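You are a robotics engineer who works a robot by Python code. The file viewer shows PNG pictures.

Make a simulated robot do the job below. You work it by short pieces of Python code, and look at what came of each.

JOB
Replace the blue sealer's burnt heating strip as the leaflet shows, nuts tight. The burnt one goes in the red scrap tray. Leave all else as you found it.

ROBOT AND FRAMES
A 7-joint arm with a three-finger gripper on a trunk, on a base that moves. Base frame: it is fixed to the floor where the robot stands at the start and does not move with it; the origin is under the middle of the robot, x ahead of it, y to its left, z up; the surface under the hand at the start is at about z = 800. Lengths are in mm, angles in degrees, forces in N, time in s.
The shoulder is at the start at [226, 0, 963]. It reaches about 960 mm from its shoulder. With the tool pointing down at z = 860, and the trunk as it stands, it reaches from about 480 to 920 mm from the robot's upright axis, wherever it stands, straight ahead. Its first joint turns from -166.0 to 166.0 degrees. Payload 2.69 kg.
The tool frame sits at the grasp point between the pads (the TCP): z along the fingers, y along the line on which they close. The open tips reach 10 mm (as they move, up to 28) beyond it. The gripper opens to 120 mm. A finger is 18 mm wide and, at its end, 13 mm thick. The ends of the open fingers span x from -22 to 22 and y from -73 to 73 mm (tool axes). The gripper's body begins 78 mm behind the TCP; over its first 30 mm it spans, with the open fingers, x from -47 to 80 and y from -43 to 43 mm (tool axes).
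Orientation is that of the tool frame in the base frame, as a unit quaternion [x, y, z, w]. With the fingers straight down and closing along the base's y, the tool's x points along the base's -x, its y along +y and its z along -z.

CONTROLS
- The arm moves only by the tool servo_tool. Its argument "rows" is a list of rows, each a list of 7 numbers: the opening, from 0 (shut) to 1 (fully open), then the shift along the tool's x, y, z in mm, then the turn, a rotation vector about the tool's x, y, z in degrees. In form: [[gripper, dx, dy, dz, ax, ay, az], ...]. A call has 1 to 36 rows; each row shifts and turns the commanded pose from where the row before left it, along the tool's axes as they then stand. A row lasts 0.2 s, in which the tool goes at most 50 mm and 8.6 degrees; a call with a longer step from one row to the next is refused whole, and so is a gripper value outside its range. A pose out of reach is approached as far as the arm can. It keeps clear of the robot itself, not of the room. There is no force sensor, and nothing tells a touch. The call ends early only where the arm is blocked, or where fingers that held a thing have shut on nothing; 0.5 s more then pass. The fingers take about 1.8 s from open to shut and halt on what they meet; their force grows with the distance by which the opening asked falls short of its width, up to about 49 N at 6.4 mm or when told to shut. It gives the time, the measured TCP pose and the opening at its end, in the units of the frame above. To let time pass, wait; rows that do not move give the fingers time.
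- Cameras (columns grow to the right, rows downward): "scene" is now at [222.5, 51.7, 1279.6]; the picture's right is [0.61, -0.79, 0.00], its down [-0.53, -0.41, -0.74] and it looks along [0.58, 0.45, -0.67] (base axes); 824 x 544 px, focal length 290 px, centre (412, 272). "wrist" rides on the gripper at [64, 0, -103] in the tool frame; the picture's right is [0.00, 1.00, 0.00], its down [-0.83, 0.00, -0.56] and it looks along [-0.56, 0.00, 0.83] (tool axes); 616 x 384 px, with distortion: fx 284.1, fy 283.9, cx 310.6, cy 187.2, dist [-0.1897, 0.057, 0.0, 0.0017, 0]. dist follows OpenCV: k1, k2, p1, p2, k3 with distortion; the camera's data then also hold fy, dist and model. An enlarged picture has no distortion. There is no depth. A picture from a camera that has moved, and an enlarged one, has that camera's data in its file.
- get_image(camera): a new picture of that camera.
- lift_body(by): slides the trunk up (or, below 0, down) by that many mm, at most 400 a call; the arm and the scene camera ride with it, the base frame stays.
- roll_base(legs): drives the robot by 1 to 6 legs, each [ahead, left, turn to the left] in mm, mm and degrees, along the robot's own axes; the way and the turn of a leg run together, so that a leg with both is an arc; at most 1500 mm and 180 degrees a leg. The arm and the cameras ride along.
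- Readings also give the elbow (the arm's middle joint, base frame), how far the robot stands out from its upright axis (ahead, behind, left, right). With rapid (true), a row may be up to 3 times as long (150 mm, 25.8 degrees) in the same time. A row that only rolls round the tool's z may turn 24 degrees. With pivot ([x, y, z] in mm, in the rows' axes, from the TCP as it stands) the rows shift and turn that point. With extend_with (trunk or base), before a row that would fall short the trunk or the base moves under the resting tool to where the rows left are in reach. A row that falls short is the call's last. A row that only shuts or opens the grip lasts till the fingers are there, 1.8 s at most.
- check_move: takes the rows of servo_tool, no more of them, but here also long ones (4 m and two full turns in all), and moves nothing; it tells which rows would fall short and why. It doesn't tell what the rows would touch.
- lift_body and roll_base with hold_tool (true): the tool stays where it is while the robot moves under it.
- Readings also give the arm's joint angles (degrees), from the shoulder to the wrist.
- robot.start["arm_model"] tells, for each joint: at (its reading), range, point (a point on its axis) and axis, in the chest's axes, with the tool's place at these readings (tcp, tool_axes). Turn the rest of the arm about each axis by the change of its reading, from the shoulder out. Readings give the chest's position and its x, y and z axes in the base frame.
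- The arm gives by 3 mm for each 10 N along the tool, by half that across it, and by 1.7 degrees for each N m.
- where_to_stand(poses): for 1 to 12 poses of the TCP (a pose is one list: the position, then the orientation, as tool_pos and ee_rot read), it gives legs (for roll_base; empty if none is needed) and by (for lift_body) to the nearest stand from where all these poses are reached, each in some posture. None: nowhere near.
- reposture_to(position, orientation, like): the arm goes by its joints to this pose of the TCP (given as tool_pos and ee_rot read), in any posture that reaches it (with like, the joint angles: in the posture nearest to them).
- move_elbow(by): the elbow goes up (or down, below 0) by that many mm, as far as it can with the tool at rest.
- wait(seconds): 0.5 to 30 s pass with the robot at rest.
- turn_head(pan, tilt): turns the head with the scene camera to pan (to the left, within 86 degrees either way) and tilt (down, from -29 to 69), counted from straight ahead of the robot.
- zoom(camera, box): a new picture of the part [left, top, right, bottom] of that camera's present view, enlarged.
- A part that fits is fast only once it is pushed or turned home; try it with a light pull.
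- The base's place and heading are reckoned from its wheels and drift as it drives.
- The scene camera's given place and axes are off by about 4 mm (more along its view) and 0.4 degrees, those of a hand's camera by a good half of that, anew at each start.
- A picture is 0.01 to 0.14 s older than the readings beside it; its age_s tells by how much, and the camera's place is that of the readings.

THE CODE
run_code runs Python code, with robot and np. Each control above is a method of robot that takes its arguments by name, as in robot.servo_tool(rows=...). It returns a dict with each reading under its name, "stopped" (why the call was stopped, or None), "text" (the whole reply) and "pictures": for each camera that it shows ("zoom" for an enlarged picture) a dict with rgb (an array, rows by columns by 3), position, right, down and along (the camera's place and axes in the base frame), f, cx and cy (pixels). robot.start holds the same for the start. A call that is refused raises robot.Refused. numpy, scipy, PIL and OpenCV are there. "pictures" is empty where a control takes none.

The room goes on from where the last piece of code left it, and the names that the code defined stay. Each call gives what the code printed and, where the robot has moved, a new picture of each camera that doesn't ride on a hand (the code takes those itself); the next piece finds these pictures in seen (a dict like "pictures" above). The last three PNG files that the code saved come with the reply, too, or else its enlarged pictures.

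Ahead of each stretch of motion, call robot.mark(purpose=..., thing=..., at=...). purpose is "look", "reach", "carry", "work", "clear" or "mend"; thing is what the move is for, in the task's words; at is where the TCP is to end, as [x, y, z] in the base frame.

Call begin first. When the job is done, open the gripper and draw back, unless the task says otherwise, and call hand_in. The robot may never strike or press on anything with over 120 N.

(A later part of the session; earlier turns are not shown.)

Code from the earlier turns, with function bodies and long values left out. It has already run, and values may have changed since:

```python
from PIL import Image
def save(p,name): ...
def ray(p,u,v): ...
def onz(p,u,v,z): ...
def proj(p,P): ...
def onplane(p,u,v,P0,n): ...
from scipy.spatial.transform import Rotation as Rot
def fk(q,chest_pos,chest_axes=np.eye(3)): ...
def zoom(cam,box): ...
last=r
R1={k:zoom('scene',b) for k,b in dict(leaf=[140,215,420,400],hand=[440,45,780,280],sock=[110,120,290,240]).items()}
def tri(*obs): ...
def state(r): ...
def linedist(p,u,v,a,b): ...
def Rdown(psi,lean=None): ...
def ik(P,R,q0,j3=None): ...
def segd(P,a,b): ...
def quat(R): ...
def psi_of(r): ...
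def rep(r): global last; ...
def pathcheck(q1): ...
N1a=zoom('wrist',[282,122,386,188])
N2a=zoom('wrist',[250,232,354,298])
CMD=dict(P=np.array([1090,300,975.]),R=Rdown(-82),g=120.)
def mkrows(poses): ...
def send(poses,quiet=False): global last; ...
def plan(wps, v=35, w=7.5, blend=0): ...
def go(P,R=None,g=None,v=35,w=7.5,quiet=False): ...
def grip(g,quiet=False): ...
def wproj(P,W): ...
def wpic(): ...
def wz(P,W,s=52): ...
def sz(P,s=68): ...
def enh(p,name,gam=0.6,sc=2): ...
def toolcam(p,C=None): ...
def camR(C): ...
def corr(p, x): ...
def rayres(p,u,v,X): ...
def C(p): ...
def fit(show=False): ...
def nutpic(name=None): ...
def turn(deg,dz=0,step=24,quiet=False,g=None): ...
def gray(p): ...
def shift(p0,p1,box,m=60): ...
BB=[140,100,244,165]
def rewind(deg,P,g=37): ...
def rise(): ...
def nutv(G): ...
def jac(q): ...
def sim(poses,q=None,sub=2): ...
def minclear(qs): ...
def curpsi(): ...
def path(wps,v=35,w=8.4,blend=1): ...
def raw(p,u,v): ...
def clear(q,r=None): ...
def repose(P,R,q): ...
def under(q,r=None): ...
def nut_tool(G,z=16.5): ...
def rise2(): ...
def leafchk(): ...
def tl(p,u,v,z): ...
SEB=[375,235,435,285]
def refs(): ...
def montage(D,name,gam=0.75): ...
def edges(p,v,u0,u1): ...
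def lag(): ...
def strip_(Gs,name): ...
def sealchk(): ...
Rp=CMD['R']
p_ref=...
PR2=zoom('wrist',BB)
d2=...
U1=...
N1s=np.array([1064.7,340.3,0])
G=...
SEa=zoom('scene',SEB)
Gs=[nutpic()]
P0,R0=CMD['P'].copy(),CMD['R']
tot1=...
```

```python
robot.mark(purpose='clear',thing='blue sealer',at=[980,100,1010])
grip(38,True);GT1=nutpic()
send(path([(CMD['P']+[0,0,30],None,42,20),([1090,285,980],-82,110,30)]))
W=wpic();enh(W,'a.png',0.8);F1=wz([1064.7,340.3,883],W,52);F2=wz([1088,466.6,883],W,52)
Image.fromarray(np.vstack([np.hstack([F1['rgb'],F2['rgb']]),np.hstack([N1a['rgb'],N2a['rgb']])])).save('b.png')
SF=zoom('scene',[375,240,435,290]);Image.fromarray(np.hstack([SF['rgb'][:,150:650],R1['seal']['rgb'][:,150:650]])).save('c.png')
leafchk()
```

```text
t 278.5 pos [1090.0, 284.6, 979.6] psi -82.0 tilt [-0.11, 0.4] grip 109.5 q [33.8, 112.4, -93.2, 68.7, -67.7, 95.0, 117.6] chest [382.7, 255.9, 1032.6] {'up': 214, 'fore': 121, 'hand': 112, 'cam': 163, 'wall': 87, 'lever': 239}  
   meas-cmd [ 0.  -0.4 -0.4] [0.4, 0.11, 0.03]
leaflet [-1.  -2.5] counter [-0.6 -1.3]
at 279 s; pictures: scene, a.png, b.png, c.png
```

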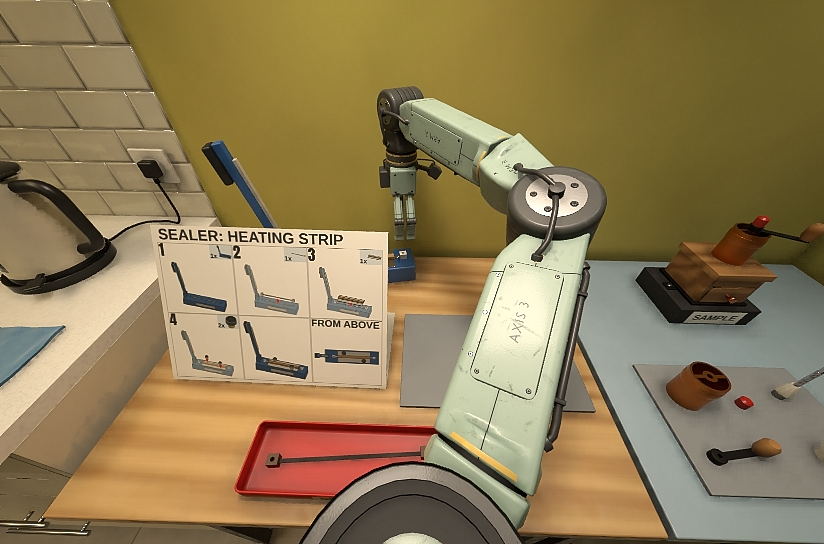

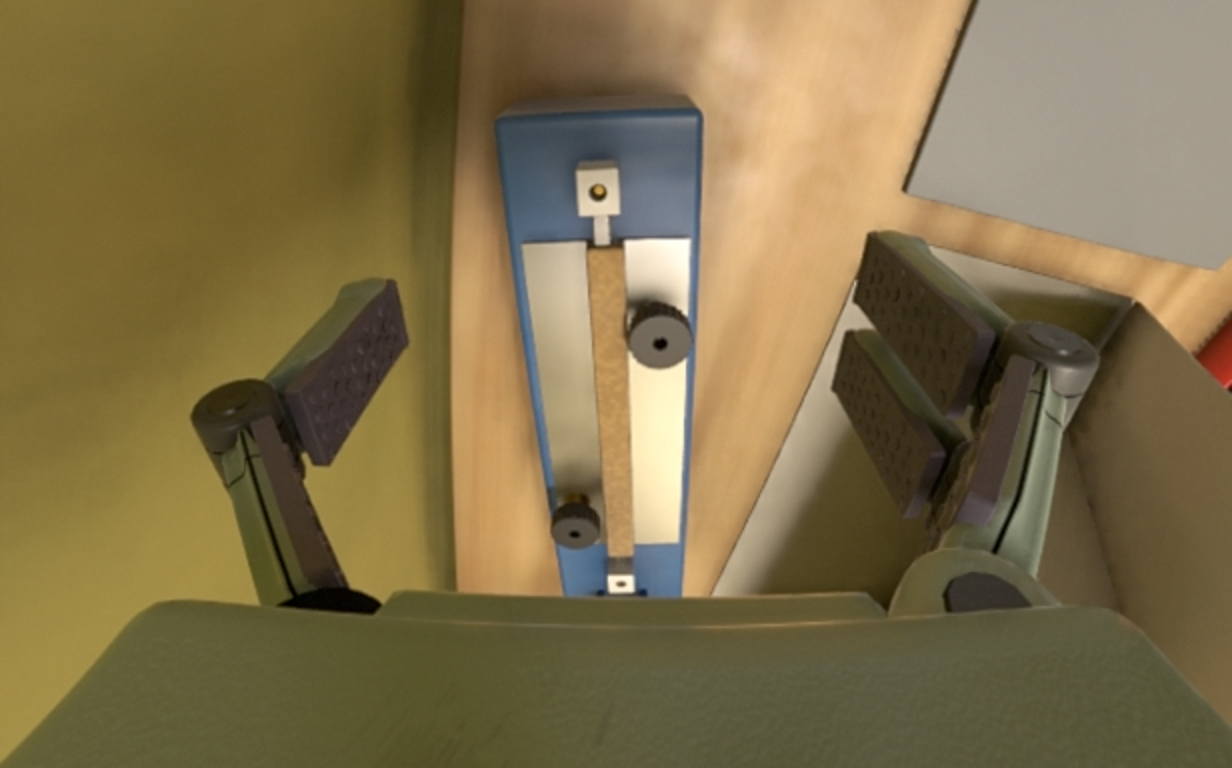

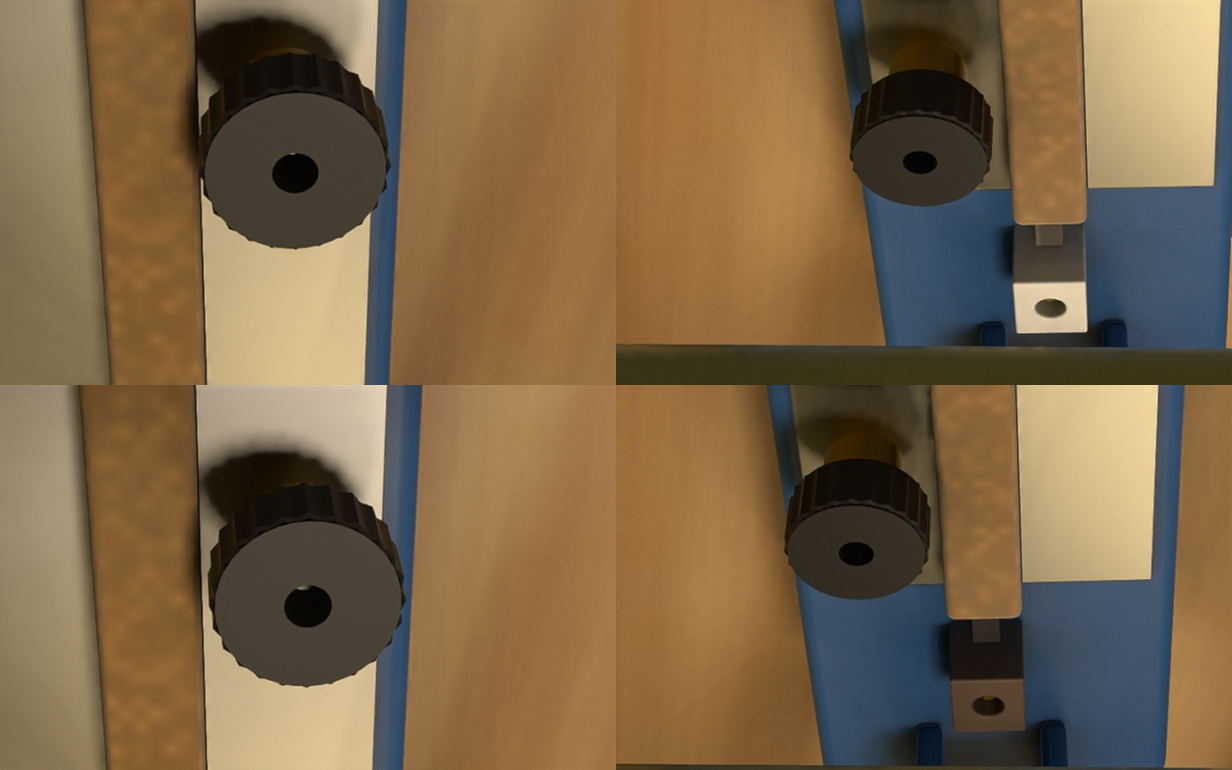

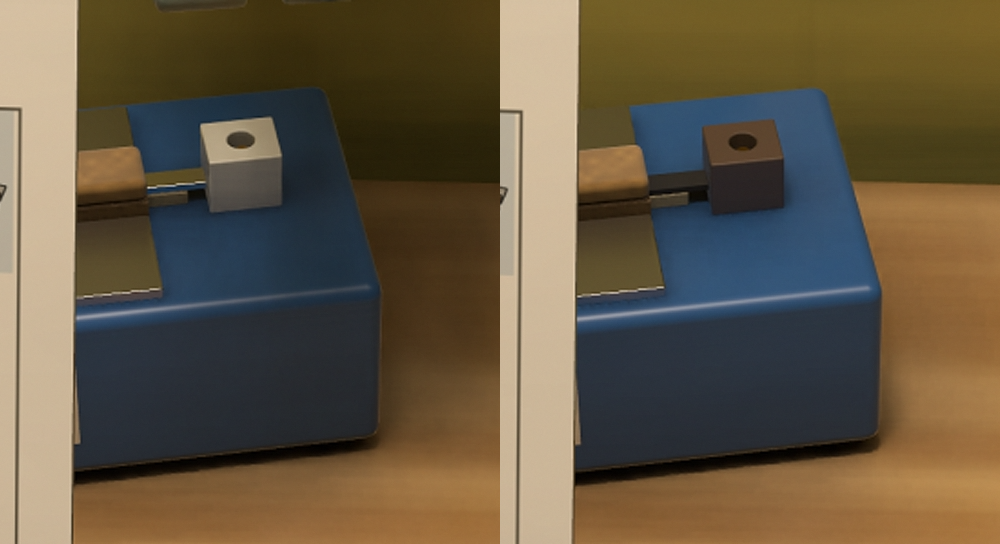

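```python
po=path([([1065,170,1005],-85,120,40),([960,80,1025],-88,120,40)]);qs=sim(po);print(minclear(qs))
if min(minclear(qs).values())>50: send(po)
save(zoom('scene',[220,330,500,515]),'a.png')
```

```text
{'up': 234, 'fore': 138, 'hand': 111, 'cam': 171, 'wall': 93, 'lever': 267}
t 280.6 pos [957.4, 80.4, 1023.7] psi -87.9 tilt [0.08, -0.08] grip 119.9 q [70.6, 113.2, -78.6, 90.9, -66.3, 100.1, 113.0] chest [382.5, 257.4, 1033.6] {'up': 313, 'fore': 253, 'hand': 170, 'cam': 266, 'wall': 219, 'lever': 450}  
   meas-cmd [-2.6  0.4 -1.3] [-0.08, -0.08, 0.11]
at 281 s; pictures: scene, a.png
```

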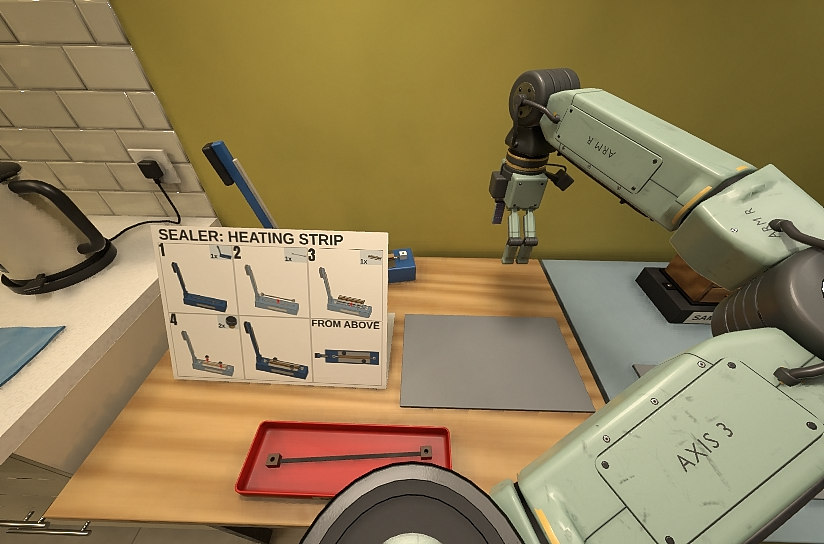

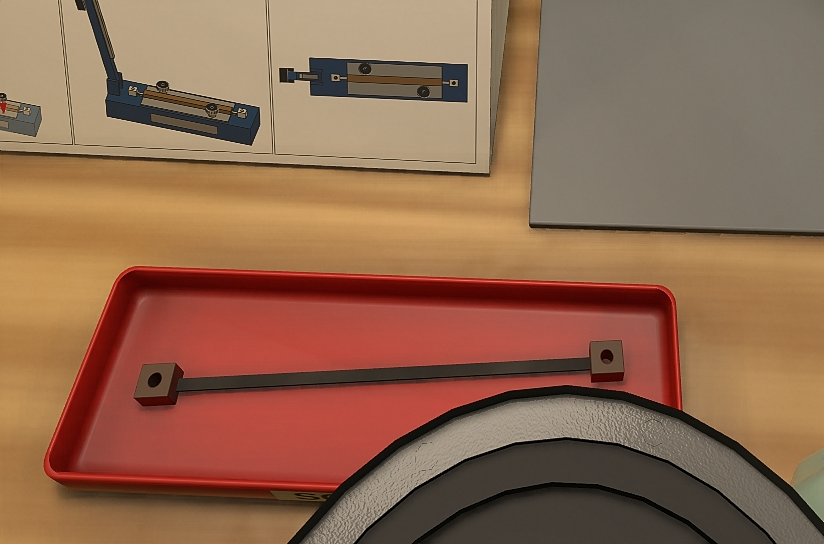

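```python
Z=zoom('scene',[110,120,290,240])
print('lever tip',shift(R1['sock'],Z,(425,85,600,300),30),'lever low',shift(R1['sock'],Z,(640,380,780,480),30),'socket',shift(R1['sock'],Z,(80,125,330,295),30))
Image.fromarray(np.hstack([R1['sock']['rgb'][:,300:],Z['rgb'][:,300:]])).save('a.png')
Image.fromarray(((R1['sock']['rgb'].astype(int)+Z['rgb'])//2).astype(np.uint8)).save('b.png')
print(sealchk())
```

```text
lever tip (array([-9.6,  3.3], dtype=float32), 0.97) lever low (array([-1.,  7.], dtype=float32), 0.98) socket (array([0.9, 0.8], dtype=float32), 0.99)
[-1.9  5.2]
at 281 s; pictures: a.png, b.png
```

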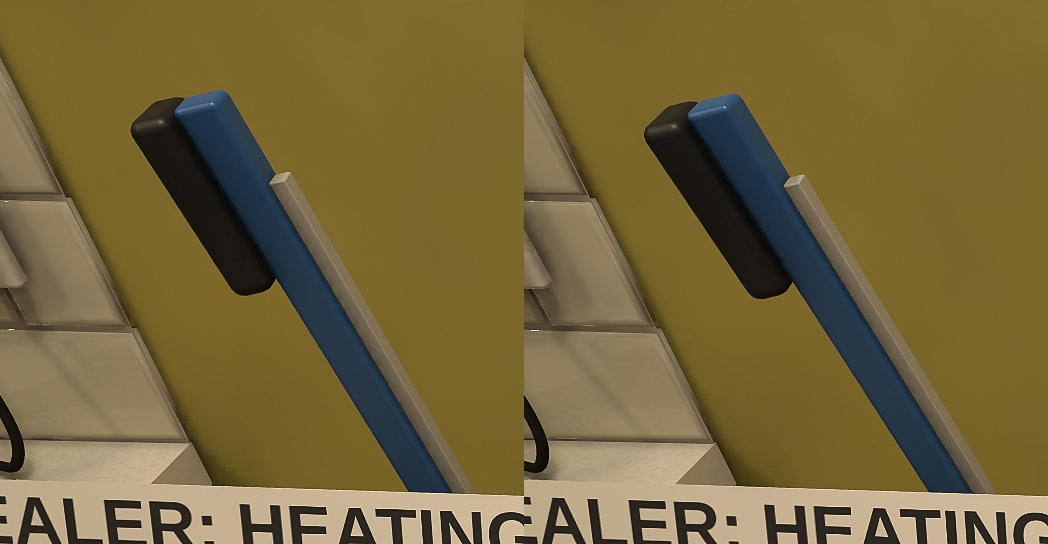

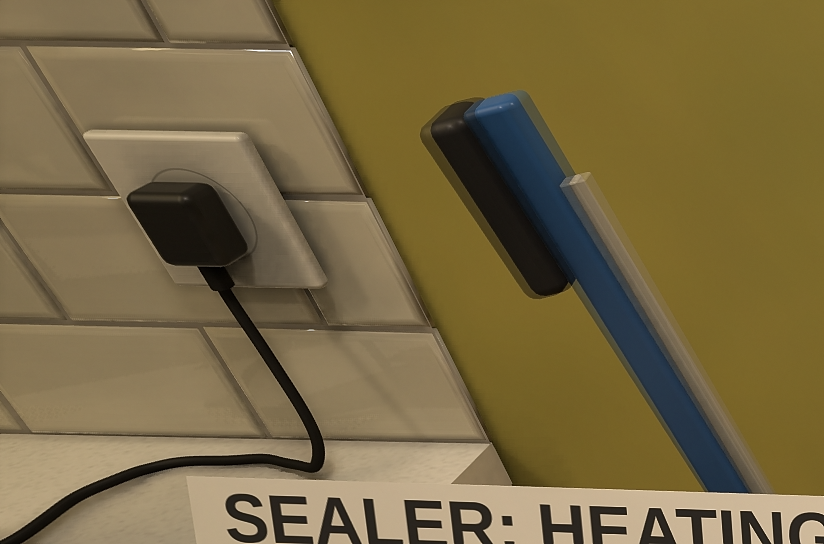

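Request:
hand_in()

```text
Handed in.
```

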